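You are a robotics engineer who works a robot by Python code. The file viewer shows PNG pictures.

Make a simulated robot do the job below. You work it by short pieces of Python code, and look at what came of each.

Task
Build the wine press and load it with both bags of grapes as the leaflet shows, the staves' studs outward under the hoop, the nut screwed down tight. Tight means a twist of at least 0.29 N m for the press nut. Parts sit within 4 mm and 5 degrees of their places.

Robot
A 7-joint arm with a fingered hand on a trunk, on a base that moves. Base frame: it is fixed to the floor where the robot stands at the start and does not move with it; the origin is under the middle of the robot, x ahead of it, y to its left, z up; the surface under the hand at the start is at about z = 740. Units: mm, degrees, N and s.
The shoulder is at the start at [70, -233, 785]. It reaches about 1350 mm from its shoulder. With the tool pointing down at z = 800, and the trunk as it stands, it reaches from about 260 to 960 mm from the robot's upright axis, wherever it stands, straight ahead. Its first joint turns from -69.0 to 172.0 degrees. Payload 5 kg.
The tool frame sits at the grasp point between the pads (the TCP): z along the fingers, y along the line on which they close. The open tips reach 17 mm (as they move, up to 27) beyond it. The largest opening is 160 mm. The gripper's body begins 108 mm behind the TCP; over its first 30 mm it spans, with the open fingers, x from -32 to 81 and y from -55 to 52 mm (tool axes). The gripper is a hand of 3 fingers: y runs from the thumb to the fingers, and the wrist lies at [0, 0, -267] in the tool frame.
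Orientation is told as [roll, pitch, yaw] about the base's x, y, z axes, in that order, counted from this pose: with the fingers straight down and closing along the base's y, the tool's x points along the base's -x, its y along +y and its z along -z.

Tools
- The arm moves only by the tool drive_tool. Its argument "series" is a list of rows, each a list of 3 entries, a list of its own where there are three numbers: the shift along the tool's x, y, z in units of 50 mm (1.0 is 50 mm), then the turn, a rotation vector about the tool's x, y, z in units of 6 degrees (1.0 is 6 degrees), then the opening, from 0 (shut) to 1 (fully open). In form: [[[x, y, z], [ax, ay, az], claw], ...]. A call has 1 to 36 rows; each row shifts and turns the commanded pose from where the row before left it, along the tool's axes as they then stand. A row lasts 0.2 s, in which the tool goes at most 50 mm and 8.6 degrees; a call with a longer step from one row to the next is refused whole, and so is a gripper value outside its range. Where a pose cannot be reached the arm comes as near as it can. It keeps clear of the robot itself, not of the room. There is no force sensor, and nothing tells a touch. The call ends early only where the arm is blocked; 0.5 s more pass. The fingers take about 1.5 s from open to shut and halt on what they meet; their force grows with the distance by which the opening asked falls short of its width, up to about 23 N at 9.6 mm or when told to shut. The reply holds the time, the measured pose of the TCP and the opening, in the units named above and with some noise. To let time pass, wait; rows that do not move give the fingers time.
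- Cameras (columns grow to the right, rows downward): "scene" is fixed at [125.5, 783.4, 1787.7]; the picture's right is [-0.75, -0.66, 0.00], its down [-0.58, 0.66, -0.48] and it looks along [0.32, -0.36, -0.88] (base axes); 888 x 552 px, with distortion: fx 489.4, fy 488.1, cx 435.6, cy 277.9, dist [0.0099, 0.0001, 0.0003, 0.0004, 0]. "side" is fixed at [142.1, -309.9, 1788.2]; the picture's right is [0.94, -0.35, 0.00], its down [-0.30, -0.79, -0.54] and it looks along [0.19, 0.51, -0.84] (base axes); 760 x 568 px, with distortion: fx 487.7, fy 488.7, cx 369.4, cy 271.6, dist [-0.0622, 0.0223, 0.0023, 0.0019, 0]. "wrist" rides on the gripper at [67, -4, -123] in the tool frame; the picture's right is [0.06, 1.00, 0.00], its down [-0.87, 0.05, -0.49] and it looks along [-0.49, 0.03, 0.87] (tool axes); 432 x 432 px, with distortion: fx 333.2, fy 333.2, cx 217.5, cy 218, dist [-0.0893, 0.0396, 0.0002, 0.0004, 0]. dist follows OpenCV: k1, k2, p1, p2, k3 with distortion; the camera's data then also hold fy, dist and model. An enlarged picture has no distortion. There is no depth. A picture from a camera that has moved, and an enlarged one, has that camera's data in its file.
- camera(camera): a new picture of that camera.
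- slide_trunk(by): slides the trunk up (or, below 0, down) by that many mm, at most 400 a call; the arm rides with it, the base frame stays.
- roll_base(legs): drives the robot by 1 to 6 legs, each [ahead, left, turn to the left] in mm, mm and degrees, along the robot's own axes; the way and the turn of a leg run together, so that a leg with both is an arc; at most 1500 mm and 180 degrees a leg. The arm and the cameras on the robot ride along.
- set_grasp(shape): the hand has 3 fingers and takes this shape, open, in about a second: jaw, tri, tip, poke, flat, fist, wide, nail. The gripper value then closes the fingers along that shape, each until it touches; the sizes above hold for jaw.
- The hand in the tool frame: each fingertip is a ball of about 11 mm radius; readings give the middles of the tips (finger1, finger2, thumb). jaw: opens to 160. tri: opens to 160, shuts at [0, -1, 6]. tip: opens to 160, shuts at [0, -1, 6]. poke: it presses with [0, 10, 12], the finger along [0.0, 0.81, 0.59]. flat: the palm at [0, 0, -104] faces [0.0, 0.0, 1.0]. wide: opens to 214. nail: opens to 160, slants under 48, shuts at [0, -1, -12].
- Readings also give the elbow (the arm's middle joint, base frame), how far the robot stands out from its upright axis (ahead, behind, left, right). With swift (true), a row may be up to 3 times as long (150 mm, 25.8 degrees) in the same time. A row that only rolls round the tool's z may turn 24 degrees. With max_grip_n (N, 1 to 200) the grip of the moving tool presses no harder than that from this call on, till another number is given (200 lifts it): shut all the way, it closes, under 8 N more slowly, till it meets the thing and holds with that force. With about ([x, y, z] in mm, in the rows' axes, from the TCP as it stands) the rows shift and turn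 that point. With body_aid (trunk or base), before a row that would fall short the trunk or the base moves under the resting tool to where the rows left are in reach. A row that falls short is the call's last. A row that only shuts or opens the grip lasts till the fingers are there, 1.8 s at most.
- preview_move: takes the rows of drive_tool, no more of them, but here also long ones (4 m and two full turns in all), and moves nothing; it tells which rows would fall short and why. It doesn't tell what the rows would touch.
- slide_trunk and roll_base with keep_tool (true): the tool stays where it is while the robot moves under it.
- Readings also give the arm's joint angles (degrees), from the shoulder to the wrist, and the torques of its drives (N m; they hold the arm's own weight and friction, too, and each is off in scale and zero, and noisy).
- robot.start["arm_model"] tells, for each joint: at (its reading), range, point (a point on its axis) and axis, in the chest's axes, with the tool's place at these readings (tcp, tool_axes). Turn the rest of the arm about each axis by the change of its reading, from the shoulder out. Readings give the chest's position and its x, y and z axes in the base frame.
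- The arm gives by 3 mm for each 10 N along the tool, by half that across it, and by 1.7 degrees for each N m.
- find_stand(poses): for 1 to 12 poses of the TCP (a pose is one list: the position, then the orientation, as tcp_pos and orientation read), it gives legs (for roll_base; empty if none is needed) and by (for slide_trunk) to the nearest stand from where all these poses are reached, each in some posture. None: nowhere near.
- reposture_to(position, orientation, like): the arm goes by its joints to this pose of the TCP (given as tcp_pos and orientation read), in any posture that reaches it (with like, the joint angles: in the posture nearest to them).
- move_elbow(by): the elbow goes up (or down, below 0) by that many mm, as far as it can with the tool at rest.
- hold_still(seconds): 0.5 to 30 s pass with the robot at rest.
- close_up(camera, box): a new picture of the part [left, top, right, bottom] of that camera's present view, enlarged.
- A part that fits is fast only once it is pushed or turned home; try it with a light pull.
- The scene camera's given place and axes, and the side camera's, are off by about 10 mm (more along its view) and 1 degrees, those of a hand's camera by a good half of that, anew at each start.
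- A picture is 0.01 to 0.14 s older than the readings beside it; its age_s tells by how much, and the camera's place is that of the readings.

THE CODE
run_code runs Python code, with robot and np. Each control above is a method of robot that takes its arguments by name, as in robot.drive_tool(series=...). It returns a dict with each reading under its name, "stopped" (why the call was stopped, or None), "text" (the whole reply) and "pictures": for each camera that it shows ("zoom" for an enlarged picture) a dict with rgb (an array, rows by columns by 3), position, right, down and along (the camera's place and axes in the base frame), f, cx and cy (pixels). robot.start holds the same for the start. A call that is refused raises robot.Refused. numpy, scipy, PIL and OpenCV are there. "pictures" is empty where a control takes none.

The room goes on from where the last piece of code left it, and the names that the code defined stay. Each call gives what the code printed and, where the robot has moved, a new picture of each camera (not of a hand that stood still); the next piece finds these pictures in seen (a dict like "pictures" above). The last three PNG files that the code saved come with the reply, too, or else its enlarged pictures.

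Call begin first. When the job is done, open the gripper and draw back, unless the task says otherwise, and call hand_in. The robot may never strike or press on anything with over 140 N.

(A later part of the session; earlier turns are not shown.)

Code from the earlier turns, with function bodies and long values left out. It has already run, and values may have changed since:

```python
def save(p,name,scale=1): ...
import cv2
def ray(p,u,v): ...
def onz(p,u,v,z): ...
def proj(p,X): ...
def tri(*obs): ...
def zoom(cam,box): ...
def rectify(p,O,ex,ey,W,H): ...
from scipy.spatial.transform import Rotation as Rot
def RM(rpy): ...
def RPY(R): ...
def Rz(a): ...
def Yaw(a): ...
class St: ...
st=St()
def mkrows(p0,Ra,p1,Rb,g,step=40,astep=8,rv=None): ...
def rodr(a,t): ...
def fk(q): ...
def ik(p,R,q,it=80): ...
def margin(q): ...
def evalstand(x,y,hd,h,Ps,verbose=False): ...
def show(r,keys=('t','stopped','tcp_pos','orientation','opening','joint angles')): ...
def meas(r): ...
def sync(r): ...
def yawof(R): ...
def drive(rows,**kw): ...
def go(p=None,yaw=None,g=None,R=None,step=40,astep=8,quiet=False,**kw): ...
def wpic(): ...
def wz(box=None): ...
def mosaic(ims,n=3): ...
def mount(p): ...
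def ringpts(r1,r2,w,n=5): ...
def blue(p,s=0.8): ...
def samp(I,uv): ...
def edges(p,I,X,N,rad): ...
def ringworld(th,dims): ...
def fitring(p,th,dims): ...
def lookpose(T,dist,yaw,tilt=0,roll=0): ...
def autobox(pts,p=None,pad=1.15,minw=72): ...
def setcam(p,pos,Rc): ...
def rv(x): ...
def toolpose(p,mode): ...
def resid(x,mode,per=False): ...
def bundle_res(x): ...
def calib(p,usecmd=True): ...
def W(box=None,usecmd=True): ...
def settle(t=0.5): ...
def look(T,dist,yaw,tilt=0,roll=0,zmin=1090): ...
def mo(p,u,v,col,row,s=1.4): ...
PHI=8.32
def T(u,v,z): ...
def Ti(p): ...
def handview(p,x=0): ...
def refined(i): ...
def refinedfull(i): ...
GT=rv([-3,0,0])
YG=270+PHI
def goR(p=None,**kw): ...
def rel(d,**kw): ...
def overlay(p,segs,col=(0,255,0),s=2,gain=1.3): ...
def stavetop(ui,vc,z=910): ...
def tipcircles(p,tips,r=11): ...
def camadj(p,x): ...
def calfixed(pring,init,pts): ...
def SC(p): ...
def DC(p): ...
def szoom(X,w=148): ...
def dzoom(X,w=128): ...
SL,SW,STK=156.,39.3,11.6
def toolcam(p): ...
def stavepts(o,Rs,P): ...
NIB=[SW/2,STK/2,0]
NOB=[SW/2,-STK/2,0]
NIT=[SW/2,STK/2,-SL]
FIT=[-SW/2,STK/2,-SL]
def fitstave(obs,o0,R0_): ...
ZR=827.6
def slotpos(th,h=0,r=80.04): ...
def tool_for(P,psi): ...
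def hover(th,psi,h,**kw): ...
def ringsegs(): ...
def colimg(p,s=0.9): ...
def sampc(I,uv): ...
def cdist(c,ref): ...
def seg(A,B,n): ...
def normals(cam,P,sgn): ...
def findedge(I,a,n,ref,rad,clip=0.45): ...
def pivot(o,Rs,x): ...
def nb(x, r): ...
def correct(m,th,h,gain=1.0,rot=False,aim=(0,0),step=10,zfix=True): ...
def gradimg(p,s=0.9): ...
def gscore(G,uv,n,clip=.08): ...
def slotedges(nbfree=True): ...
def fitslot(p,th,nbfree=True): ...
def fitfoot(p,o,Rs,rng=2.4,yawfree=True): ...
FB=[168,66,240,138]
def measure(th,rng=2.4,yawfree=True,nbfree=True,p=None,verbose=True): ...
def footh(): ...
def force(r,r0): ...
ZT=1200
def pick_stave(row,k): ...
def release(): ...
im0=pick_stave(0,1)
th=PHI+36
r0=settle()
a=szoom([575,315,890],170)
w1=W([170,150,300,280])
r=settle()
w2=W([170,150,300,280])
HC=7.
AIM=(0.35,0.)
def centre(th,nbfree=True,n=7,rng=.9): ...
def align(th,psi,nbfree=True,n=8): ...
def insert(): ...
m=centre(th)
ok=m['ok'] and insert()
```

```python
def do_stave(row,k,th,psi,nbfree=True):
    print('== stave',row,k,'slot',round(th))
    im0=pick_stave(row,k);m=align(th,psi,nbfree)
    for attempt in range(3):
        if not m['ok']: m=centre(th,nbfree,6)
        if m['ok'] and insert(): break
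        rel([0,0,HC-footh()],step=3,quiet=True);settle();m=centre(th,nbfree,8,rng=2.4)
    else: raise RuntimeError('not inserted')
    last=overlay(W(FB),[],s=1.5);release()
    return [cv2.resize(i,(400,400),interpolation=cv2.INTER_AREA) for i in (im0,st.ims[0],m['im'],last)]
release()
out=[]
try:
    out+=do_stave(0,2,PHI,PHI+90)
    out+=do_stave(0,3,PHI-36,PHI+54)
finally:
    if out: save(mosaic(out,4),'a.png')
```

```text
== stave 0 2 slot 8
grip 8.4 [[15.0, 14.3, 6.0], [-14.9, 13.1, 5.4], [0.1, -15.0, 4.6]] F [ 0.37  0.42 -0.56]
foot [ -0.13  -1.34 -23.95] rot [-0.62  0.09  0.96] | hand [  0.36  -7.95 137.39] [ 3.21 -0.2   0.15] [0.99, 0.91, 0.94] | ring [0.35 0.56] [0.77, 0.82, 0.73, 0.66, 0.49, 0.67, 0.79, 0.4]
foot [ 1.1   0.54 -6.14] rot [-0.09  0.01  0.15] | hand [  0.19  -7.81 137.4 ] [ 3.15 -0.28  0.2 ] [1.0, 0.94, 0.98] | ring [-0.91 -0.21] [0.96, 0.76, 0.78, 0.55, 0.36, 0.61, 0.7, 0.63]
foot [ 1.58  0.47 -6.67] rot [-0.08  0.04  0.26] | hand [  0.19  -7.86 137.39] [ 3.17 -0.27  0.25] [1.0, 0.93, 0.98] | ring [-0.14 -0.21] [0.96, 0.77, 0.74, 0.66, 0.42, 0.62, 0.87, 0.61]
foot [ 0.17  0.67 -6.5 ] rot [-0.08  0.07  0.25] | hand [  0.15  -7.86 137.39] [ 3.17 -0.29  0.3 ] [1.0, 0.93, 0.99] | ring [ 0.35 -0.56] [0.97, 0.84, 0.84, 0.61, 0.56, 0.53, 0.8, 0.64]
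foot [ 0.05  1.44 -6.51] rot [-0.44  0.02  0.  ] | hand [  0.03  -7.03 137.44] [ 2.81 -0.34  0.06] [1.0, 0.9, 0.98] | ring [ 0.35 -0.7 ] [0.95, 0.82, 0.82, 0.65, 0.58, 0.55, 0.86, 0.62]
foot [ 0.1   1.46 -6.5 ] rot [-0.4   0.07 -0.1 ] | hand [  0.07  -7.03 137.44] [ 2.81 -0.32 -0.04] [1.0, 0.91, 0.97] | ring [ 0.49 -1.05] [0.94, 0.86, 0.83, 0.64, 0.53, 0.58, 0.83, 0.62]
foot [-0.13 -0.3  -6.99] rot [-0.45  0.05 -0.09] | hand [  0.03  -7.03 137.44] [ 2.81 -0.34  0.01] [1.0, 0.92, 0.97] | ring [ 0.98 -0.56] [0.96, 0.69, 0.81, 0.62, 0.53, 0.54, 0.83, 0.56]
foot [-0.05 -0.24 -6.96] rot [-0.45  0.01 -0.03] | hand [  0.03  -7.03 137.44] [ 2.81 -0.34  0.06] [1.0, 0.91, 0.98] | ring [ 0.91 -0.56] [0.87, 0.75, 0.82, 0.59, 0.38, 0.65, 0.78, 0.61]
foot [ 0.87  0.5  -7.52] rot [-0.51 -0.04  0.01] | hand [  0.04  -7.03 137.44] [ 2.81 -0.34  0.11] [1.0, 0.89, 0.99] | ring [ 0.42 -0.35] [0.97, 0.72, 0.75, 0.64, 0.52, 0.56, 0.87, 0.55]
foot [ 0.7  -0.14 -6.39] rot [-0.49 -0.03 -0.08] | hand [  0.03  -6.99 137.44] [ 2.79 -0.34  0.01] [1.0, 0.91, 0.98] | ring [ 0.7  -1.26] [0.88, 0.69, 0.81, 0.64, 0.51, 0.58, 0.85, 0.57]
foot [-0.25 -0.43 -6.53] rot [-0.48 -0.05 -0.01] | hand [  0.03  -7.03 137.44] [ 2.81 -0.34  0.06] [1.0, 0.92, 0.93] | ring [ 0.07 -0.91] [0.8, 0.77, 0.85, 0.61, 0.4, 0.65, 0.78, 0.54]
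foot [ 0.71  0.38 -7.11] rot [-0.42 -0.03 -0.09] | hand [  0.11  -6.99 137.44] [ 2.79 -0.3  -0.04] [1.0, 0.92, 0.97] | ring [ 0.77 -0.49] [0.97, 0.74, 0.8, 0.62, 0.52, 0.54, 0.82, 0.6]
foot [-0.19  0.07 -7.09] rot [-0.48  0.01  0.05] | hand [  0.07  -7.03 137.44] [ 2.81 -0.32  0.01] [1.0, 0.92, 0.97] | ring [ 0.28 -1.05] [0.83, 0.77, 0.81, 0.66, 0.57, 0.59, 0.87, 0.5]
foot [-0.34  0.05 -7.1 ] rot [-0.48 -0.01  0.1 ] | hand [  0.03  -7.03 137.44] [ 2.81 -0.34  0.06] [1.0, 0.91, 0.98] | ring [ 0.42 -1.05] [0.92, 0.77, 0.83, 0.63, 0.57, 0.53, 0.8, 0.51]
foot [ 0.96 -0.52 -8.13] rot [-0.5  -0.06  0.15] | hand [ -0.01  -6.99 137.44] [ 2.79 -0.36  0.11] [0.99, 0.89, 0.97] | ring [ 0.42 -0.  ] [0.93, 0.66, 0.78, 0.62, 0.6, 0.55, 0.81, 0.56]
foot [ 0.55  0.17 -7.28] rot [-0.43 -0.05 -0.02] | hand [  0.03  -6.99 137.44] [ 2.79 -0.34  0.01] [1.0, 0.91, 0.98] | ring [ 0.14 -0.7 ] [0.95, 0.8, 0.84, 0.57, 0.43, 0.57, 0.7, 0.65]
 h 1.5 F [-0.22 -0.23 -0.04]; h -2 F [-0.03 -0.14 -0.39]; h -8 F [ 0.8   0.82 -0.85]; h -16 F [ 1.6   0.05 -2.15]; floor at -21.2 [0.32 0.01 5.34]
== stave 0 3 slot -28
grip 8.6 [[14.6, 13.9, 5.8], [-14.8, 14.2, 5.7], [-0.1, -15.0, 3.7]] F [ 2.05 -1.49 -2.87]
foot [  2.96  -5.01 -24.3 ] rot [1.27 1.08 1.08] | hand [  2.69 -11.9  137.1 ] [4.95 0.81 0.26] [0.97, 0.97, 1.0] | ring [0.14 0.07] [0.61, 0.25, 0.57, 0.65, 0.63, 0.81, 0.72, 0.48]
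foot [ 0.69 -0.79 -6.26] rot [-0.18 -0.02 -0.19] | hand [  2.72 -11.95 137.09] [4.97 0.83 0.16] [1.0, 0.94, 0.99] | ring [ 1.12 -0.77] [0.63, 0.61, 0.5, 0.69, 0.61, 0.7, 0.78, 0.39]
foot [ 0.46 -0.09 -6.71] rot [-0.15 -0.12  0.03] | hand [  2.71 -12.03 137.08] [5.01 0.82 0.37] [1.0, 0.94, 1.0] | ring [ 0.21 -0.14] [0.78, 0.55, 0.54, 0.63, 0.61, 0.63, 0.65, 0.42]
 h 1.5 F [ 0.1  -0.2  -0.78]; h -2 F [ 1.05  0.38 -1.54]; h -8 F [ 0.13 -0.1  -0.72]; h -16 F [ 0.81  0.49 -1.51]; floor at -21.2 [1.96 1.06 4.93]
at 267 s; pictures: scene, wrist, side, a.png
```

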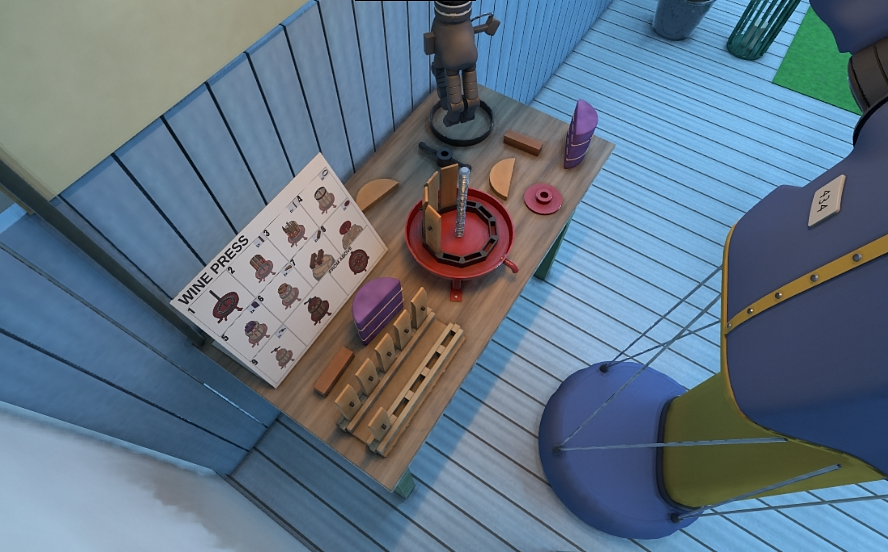

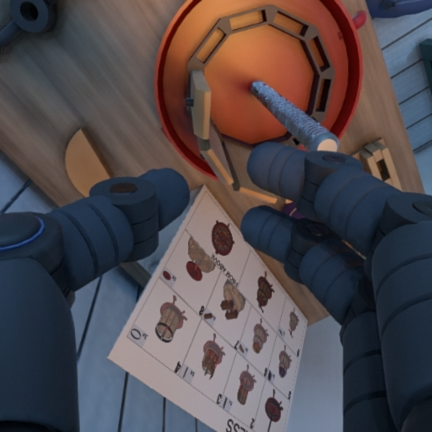

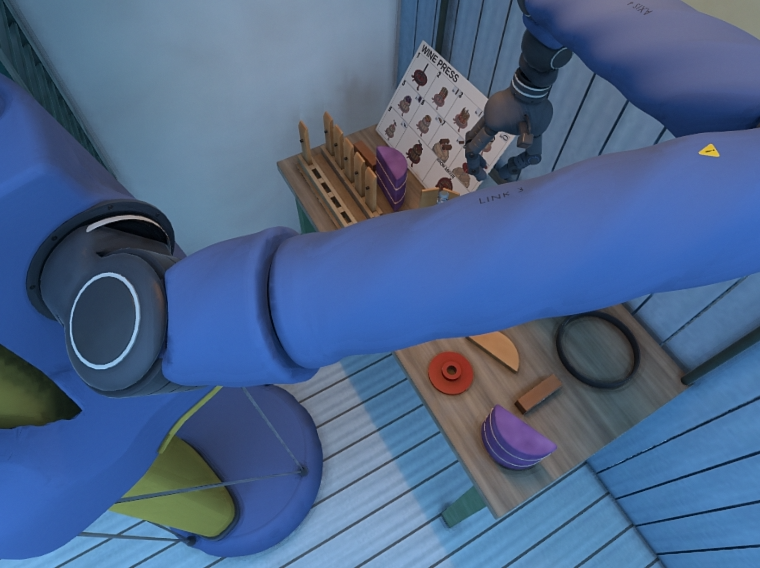

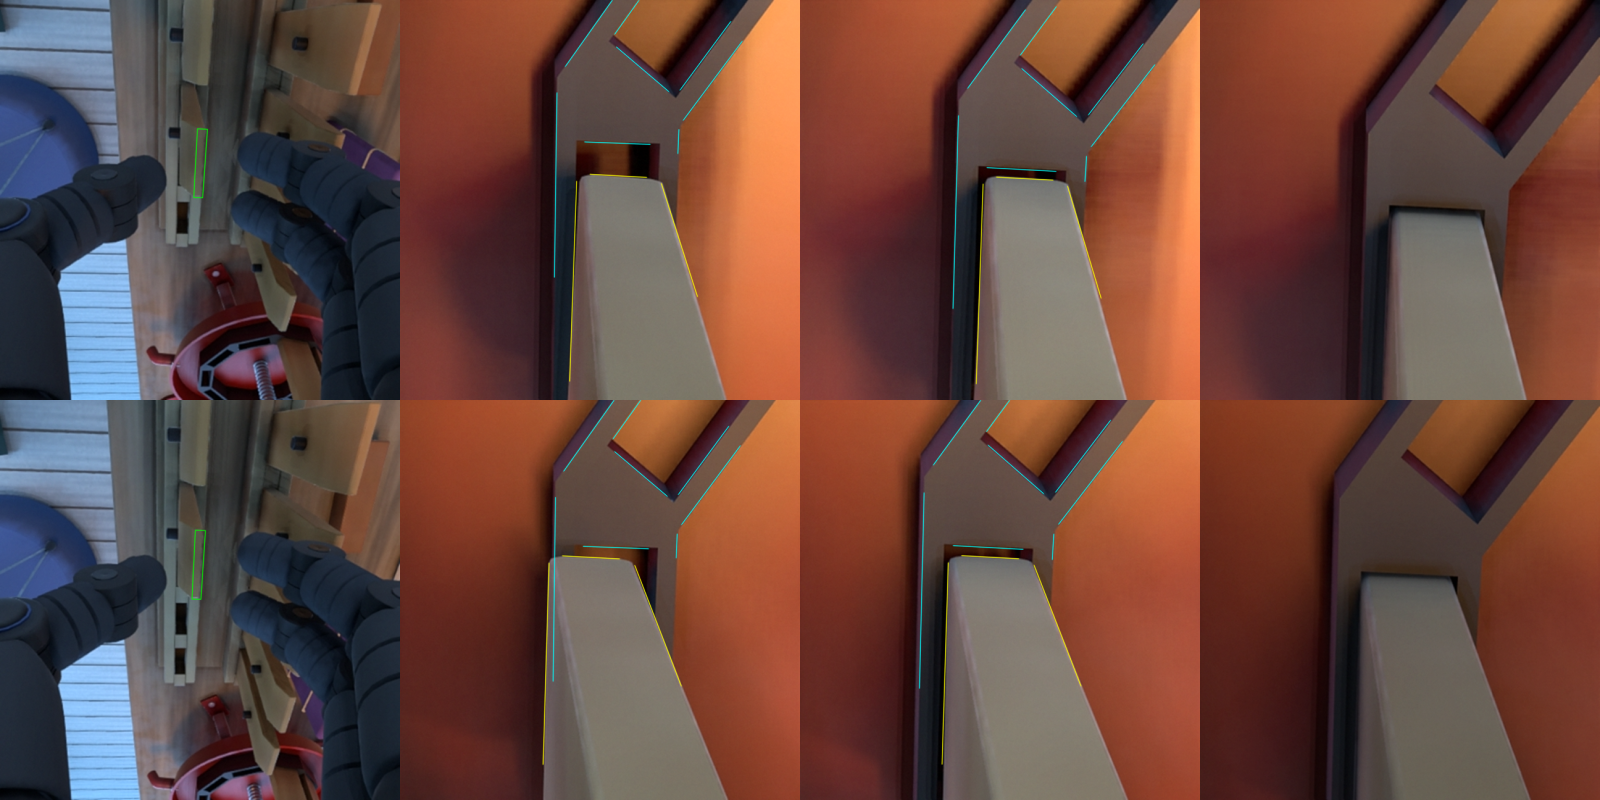

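```python
def centre(th,nbfree=True,n=7,rng=.9):
    for i in range(n):
        m=measure(th,rng=rng,nbfree=nbfree,verbose=False);st.o,st.Rs=m['o'],m['Rs'];print('  foot',m['foot'],'yaw',m['rot'][2].round(1),'q',min(m['q'][0]),np.mean(m['q'][1]).round(2))
        if abs(m['foot'][0]-AIM[0])<.5 and abs(m['foot'][1]-AIM[1])<.42 and abs(m['rot'][2])<.7 and abs(footh()-HC)<.5: m['ok']=True;return m
        correct(m,th,HC,gain=.7,rot=abs(m['rot'][2])>.6,aim=AIM)
    m['ok']=False;return m
out=[]
try:
    out+=do_stave(0,4,PHI-72,PHI+18)
    out+=do_stave(1,0,PHI-108,PHI-18)
finally:
    if out: save(mosaic(out,4),'a.png')
print(st.last['joint angles'])
```

```text
== stave 0 4 slot -64
grip 7.9 [[15.7, 15.1, 6.5], [-15.1, 14.0, 6.2], [0.9, -14.6, 3.6]] F [ 0.81 -2.21 -0.91]
foot [ -2.32  -5.08 -24.67] rot [ 0.25 -0.19  0.89] | hand [  0.32  -9.45 137.3 ] [ 3.87 -0.21  0.15] [0.98, 0.98, 1.0] | ring [ 0.14 -0.  ] [0.58, 0.39, 0.48, 0.64, 0.59, 0.96, 0.82, 0.19]
  foot [ 2.35  1.59 -7.42] yaw -0.3 q 0.91 0.61
  foot [ 2.58  2.17 -6.83] yaw -0.3 q 0.88 0.6
  foot [-0.24 -0.3  -6.4 ] yaw 0.2 q 0.9 0.63
  foot [-0.26 -0.29 -6.41] yaw 0.2 q 0.9 0.63
  foot [-0.3  -0.25 -6.41] yaw 0.2 q 0.9 0.63
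  foot [ 1.04  0.03 -6.6 ] yaw 0.2 q 0.9 0.69
  foot [ 0.29 -0.13 -6.92] yaw 0.3 q 0.91 0.65
 h 1.5 F [ 0.43  0.34 -0.78]; h -2 F [ 0.88  0.89 -0.84]; h -8 F [ 1.07  0.88 -1.02]; h -16 F [ 1.48  1.   -1.59]; floor at -22.5 [0.5  1.29 3.2 ]
== stave 1 0 slot -100
grip 7.9 [[15.0, 14.3, 6.4], [-14.5, 14.1, 6.1], [0.2, -15.1, 4.0]] F [ 1.52 -0.49 -2.39]
foot [  0.59  -0.26 -23.17] rot [0.05 0.63 0.52] | hand [  1.34  -9.53 137.29] [ 3.91  0.24 -0.11] [0.98, 0.8, 1.0] | ring [ 0.28 -0.35] [0.61, 0.37, 0.53, 0.58, 0.54, 0.95, 0.83, 0.34]
  foot [ 0.56 -0.92 -6.82] yaw -0.2 q 0.89 0.67
  foot [ 0.64 -1.03 -6.9 ] yaw -0.0 q 0.89 0.67
  foot [-0.17 -0.56 -6.8 ] yaw -0.2 q 0.87 0.65
  foot [ 0.58 -0.46 -7.65] yaw -0.1 q 0.85 0.66
  foot [ 0.62  1.25 -7.44] yaw -0.2 q 0.8 0.64
  foot [ 0.5   0.86 -7.63] yaw -0.3 q 0.8 0.65
  foot [ 0.37  0.34 -6.51] yaw -0.1 q 0.8 0.67
 h 1.5 F [ 0.45 -0.15 -0.64]; h -2 F [ 1.29  0.7  -1.5 ]; h -8 F [ 1.97  0.67 -2.42]; h -16 F [ 1.24  0.18 -1.28]; floor at -22.5 [2.29 1.67 3.94]
[122.7, 50.1, -115.6, 128.5, -74.0, 14.3, 111.2]
at 364 s; pictures: scene, wrist, side, a.png
```

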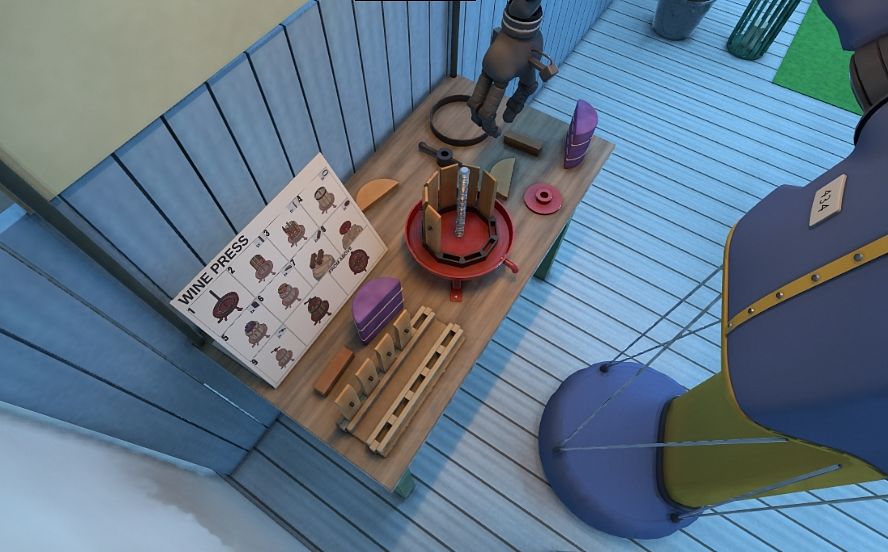

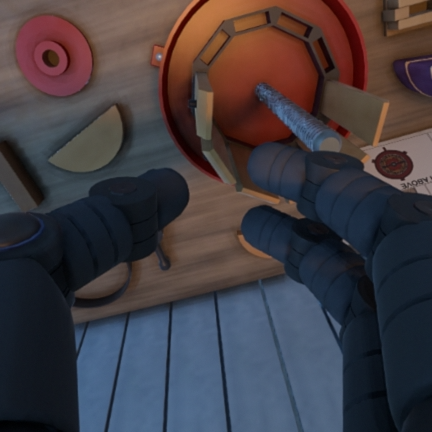

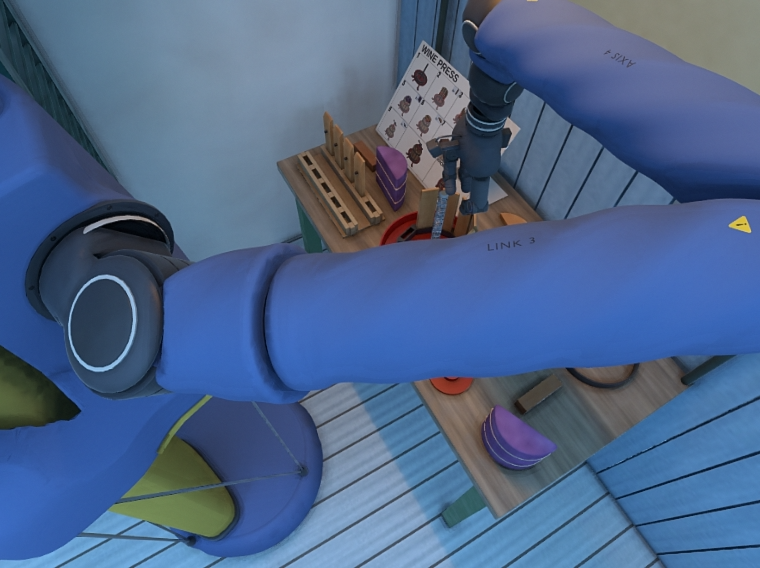

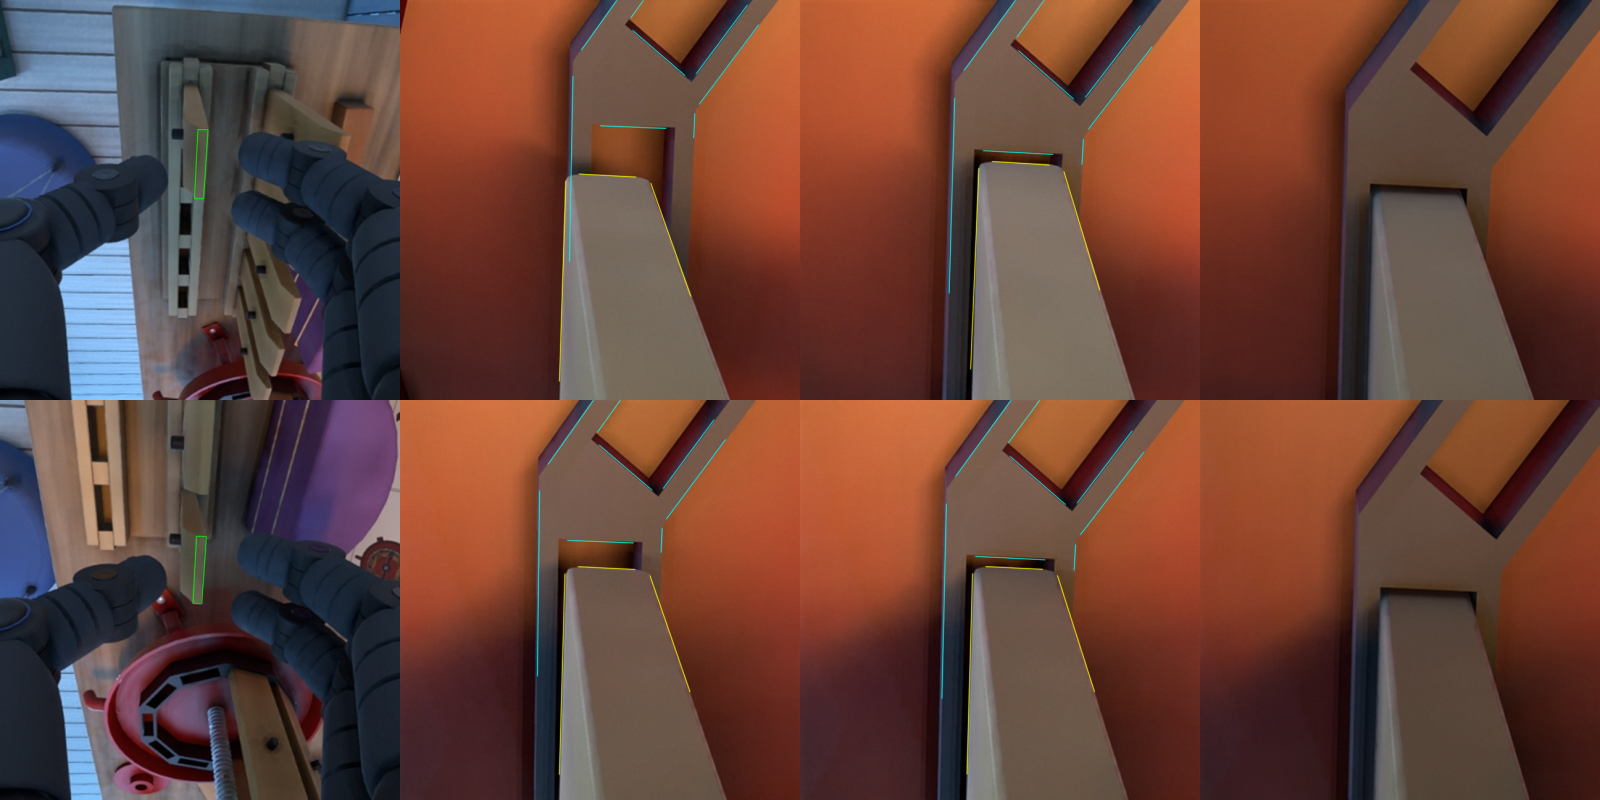

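```python
def align(th,psi,nbfree=True,n=8):
    hover(th,psi,ZT-137-ZR,quiet=True,step=45,astep=8.4)
    p,R=tool_for(slotpos(th,155,81.5),psi);go(p,psi,R=R,step=25,quiet=True);r=settle()
    e=np.array(r['tcp_pos'])-st.p;print('  pre',e,r['joint angles'])
    p,R=tool_for(slotpos(th,25,81.5),psi);go(p,psi,R=R,step=20,quiet=True);settle()
    m=measure(th,rng=3.6,nbfree=nbfree);st.o,st.Rs=m['o'],m['Rs'];ims=[m['im']]
    if min(m['q'][0])<.5: st.ims=ims;raise RuntimeError('weak foot fit')
    correct(m,th,HC,rot=True,gain=.6,aim=AIM)
    m=centre(th,nbfree,n);st.ims=ims+[m['im']];return m
out=[]
try:
    out+=do_stave(1,1,PHI-144,PHI-54)
    out+=do_stave(1,2,PHI+180,PHI+270)
finally:
    if out: save(mosaic(out,4),'a.png')
print(st.last['joint angles'])
```

```text
== stave 1 1 slot -136
grip 7.0 [[15.2, 14.9, 6.5], [-15.2, 13.8, 7.1], [-0.5, -15.1, 4.3]] F [ 0.2  -0.76 -0.35]
  pre [-3.48 -1.97 -1.02] [126.0, 45.1, -118.2, 133.7, -70.4, 13.3, 156.9]
foot [  1.16  -1.69 -26.55] rot [0.34 1.29 1.35] | hand [  3.34  -9.82 137.25] [4.04 1.09 0.71] [0.96, 0.76, 1.0] | ring [0.77 0.42] [0.61, 0.52, 0.4, 0.65, 0.61, 0.92, 0.84, 0.2]
  foot [ 1.32 -2.4  -7.91] yaw 0.2 q 0.93 0.64
  foot [ 0.68 -0.68 -7.52] yaw 0.1 q 0.82 0.6
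  foot [ 0.29 -0.05 -7.14] yaw 0.3 q 0.85 0.58
 h 1.5 F [-0.49  0.63  6.59];blocked
  foot [-2.13  1.46 -7.97] yaw 0.7 q 0.86 0.52
  foot [-1.3   1.03 -8.16] yaw 0.1 q 0.85 0.57
  foot [ 0.34  0.74 -7.78] yaw 0.1 q 0.87 0.61
  foot [ 0.53  0.3  -7.78] yaw 0.2 q 0.87 0.63
 h 1.5 F [ 0.94  0.66 -1.87]; h -2 F [ 0.97 -0.03 -1.53]; h -8 F [ 1.53  0.79 -3.11]; h -16 F [ 1.67  0.74 -2.88]; floor at -21.2 [1.67 0.68 3.13]
== stave 1 2 slot 188
grip 7.0 [[14.9, 14.9, 6.6], [-15.5, 14.9, 6.1], [0.5, -13.9, 5.1]] F [ 1.17 -1.93 -2.38]
  pre [ 1.97 -3.91  2.08] [133.2, 34.1, -127.3, 133.3, -60.3, 14.7, -160.4]
foot [ -0.88   2.   -25.46] rot [0.01 0.7  1.61] | hand [  1.51  -9.44 137.3 ] [3.87 0.27 1.04] [0.98, 0.91, 0.99] | ring [ 1.26 -0.63] [0.82, 0.51, 0.46, 0.76, 0.89, 0.88, 0.88, 0.25]
  foot [-0.49  0.09 -6.86] yaw 0.2 q 0.93 0.67
  foot [ 0.31 -0.79 -6.6 ] yaw 0.0 q 0.89 0.7
  foot [ 0.34 -0.8  -6.68] yaw 0.1 q 0.89 0.7
  foot [ 0.54 -0.09 -7.9 ] yaw 0.3 q 0.94 0.67
 h 1.5 F [ 0.59  0.98 -1.34]; h -2 F [ 0.13  0.47 -1.2 ]; h -8 F [ 1.15  0.06 -3.44]; h -16 F [ 1.88  0.41 -3.27]; floor at -23.8 [1.58 1.3  5.8 ]
[127.0, 35.9, -119.2, 132.6, -67.7, 13.9, -161.7]
at 466 s; pictures: scene, wrist, side, a.png
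```

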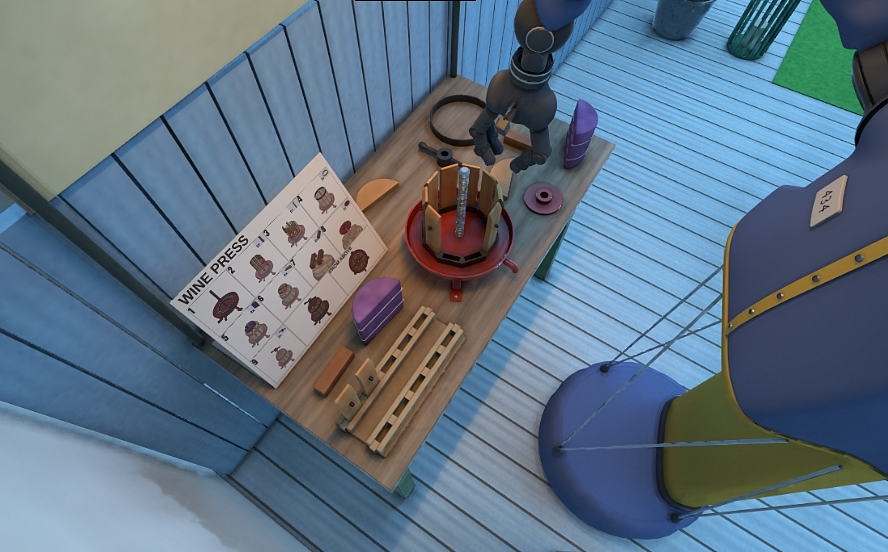

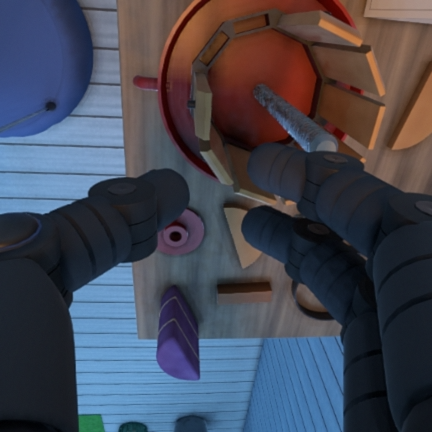

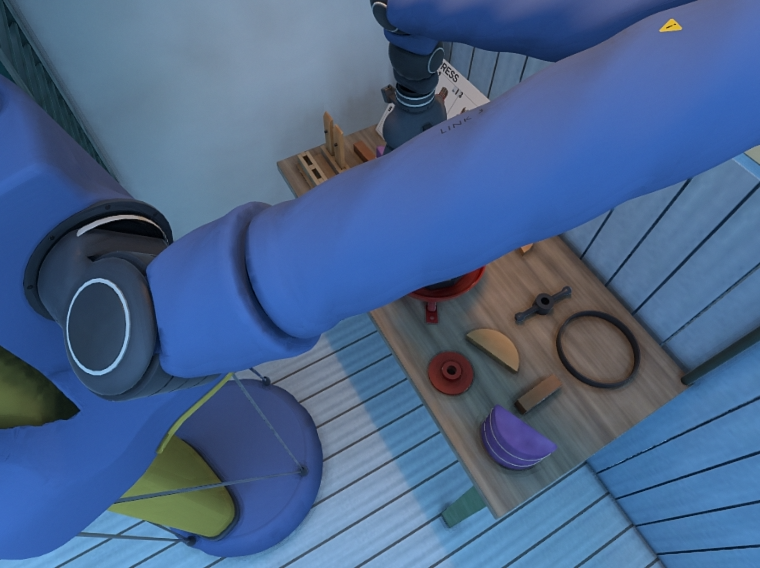

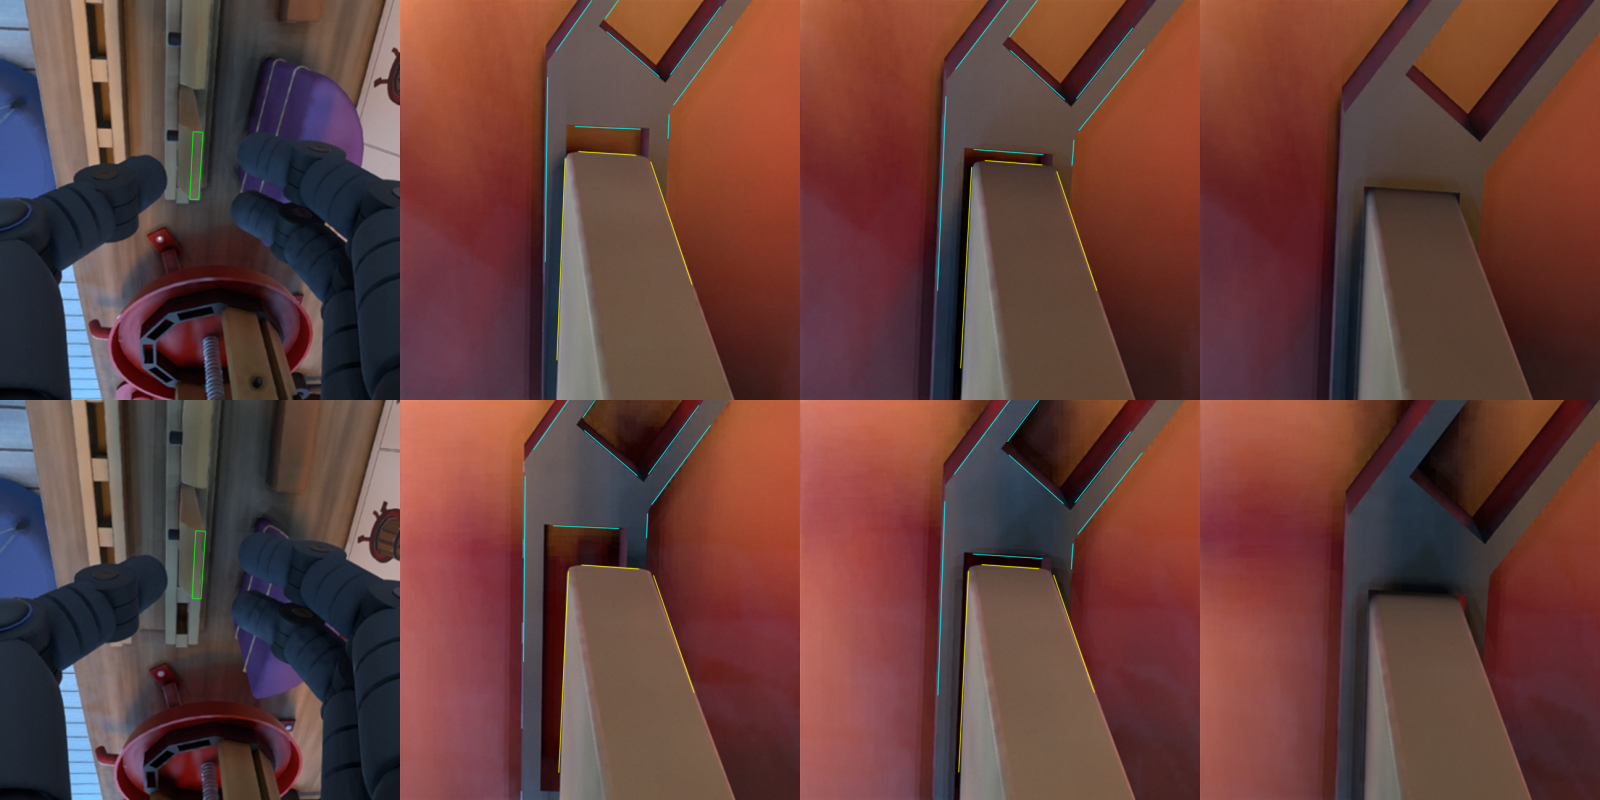

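```python
out=[]
try:
    out+=do_stave(1,3,PHI+144,PHI+234)
    im0=pick_stave(1,4);th=PHI+108;psi=th+90
    hover(th,psi,ZT-137-ZR,quiet=True,step=45,astep=8.4)
    p,R=tool_for(slotpos(th,152,82),psi);go(p,psi,R=R,step=25);r=settle()
    p=W([150,40,270,160]);o,Rs,q=fitfoot(W(FB),st.o,st.Rs,3.6);print(o,Rot.from_matrix(Rs).as_rotvec(degrees=True),q)
    save(overlay(p,ringsegs(),s=1.5),'b.png');save(szoom([490,330,950],170),'c.png')
finally:
    if out: save(mosaic(out,4),'a.png')
```

```text
== stave 1 3 slot 152
grip 7.8 [[15.0, 13.6, 6.2], [-14.9, 12.7, 5.9], [0.4, -15.1, 3.6]] F [ 0.28 -0.31 -0.16]
  pre [ 2.12 -3.65  1.18] [124.6, 30.7, -117.0, 127.1, -69.5, 16.0, -124.5]
foot [  2.46   2.73 -27.29] rot [-0.05  1.4   0.37] | hand [  3.56  -9.59 137.26] [ 3.93  1.21 -0.2 ] [0.99, 0.99, 0.98] | ring [ 0.42 -1.33] [0.86, 0.72, 0.6, 0.78, 0.77, 0.97, 0.65, 0.46]
  foot [ 2.19  1.39 -9.49] yaw 0.4 q 0.94 0.76
  foot [ 0.55 -0.2  -9.89] yaw 0.3 q 0.96 0.72
 h 1.5 F [ 0.43  0.23 -1.14]; h -2 F [ 0.08  0.33 -1.1 ]; h -8 F [ 0.74 -0.15 -1.6 ]; h -16 F [ 1.5   0.4  -2.03]; floor at -21.2 [-0.03  0.53  3.9 ]
grip 6.5 [[14.5, 13.5, 6.2], [-15.1, 13.7, 7.2], [-0.1, -16.3, 5.0]] F [ 0.11 -0.63 -1.18]
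go [ 482.47  332.99 1117.22] 206.3 err [ 1.33 -1.59  2.58] [-0.1   0.09 -0.13] open 6.5 q [ 124   26 -120  119  -68   20  -93]
[  7.21 -11.96 136.95] [5.   2.77 0.95] [0.88, 0.74, 0.86]
at 520 s; pictures: scene, wrist, side, b.png, c.png, a.png
```

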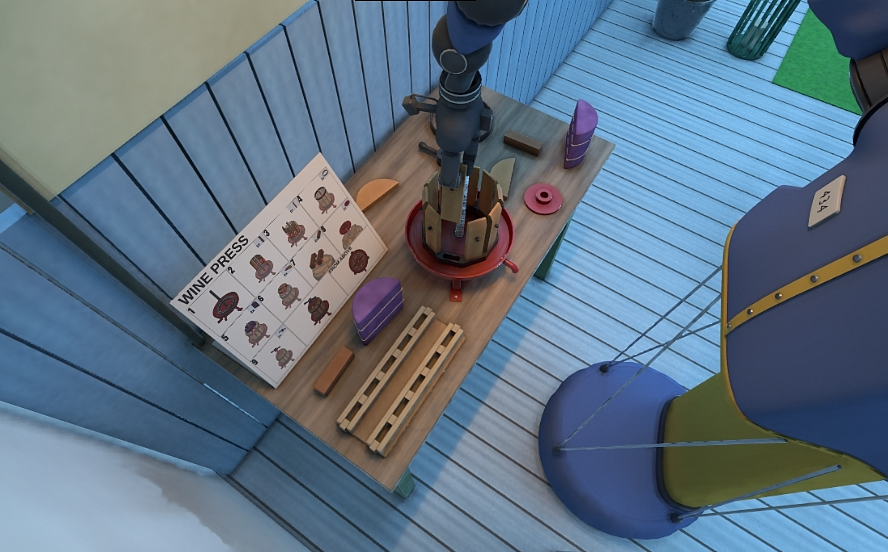

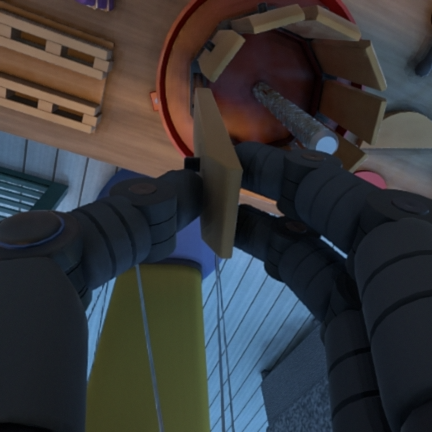

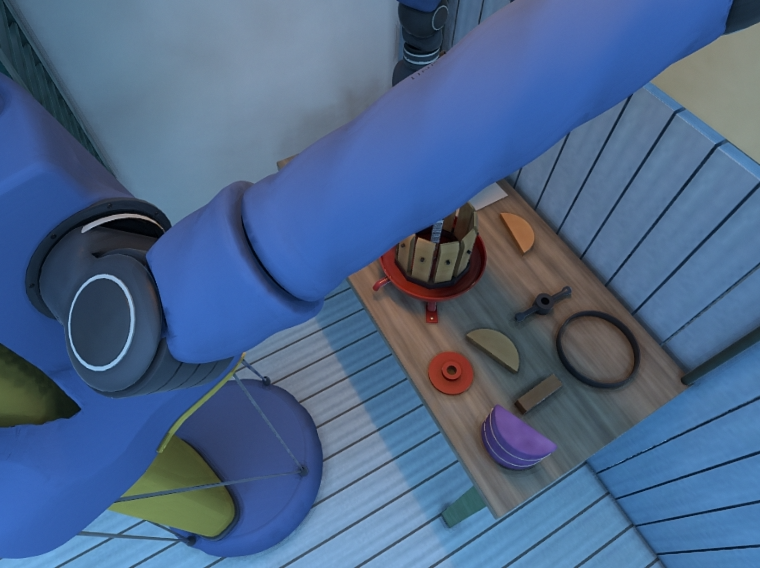

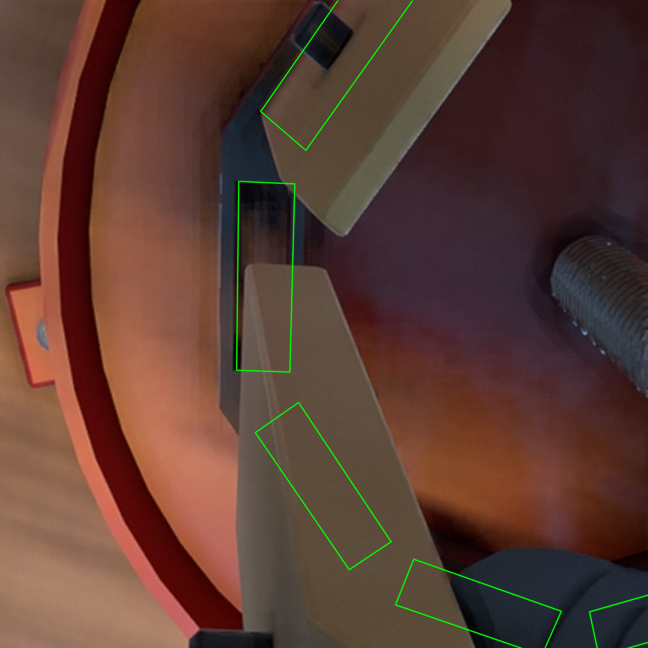

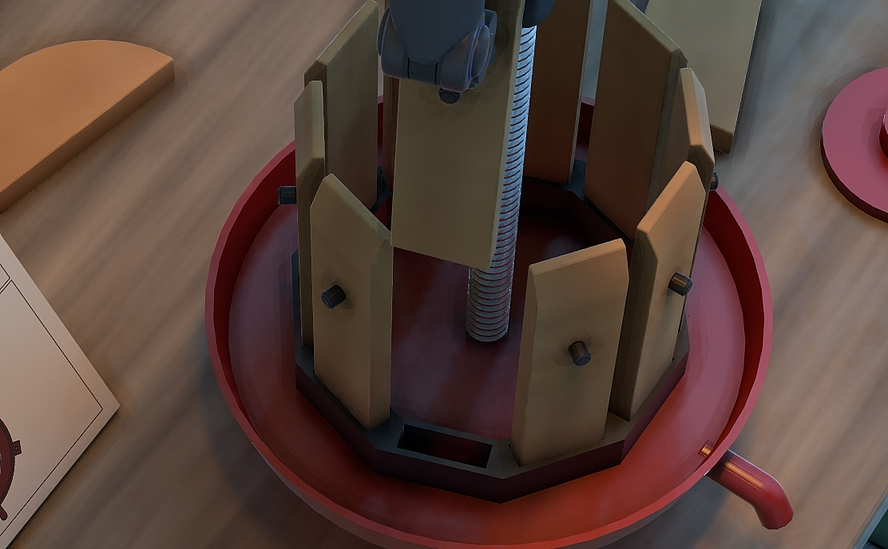

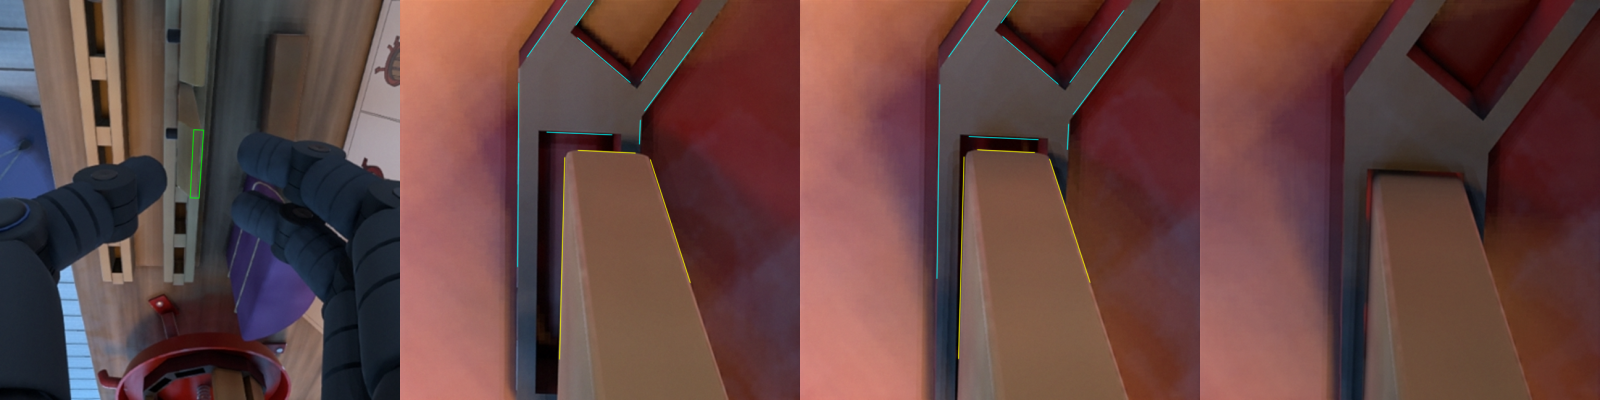

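```python
t4=W([170,150,300,280]);f4=W(FB)
segs=[stavepts(o,Rs,[NIB,NOB,[-SW/2,-STK/2,0]]),stavepts(o,Rs,[NIB,NIT,FIT])]
save(mosaic([overlay(toolcam(t4),segs,s=2,gain=1.8),overlay(toolcam(f4),segs,s=2,gain=1.8)],2),'a.png')
```

```text
at 520 s; pictures: a.png
```

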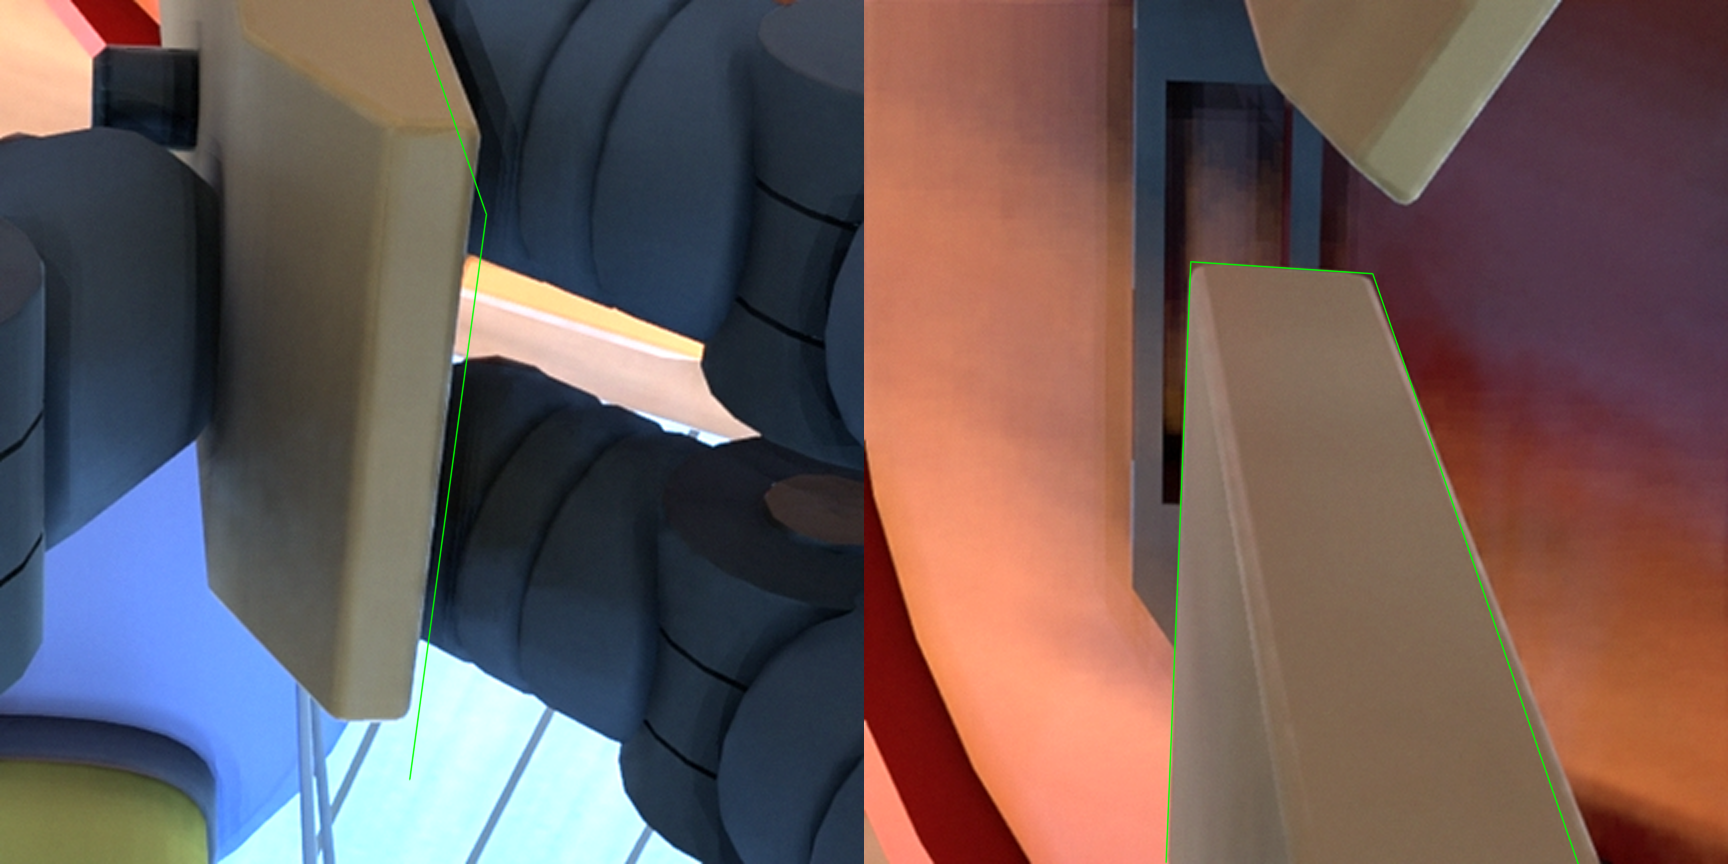

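```python
o2,Rs2,res=fitstave([(f4,(1373-864)/2,274/2,NIB,1),(f4,(1190-864)/2,262/2,NOB,1),(t4,480/2,128/2,NIT,1.5),(t4,408/2,720/2,FIT,1.5)],o,Rs)
print(o2,Rot.from_matrix(Rs2).as_rotvec(degrees=True),res)
st.o,st.Rs=o2,Rs2
p,R=tool_for(slotpos(th,152,82.5),psi);go(p,psi,R=R);r0=settle()
for h in (125,80,25):
    p,R=tool_for(slotpos(th,h,82.5),psi);go(p,psi,R=R,step=12);r=settle();print(force(r,r0))
m=measure(th,rng=1.5,nbfree=False)
save(m['im'],'a.png');save(szoom([490,330,900],170),'c.png')
```

```text
[  6.92 -11.85 137.75] [4.75 1.06 0.74] [-0.49 -0.15  0.48  0.07  0.11 -0.48 -0.11  0.8  -0.03  0.01  1.   -0.05 -0.34 -0.28]
go [ 479.3   331.61 1117.96] 206.3 err [ 0.9  -1.01  1.94] [ 0.03  0.03 -0.12] open 6.5 q [ 124   26 -120  118  -69   21  -94]
go [ 479.3   331.61 1090.96] 206.3 err [ 1.   -2.11  2.34] [ 0.12  0.07 -0.12] open 6.5 q [ 122   25 -121  118  -68   19  -94]
[ 1.72  0.52 -1.72]
go [ 479.3   331.61 1045.96] 206.3 err [ 1.4  -2.91  1.64] [ 0.12  0.07 -0.12] open 6.5 q [ 119   25 -123  118  -66   15  -94]
[ 3.11  0.33 -3.35]
go [479.3  331.61 990.96] 206.3 err [ 2.7  -1.61  1.64] [ 0.12  0.07 -0.12] open 6.5 q [ 115   24 -125  118  -64   10  -93]
[ 5.53  1.09 -7.51]
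foot [  0.61   0.93 -25.81] rot [ 0.22  0.04 -0.66] | hand [  7.18 -11.98 137.73] [ 4.79  1.21 -0.06] [0.95, 0.42, 0.98] | ring [ 0.42 -1.12] [0.97, 0.75, 0.1, 0.02, 0.03]
at 527 s; pictures: scene, wrist, side, a.png, c.png
```

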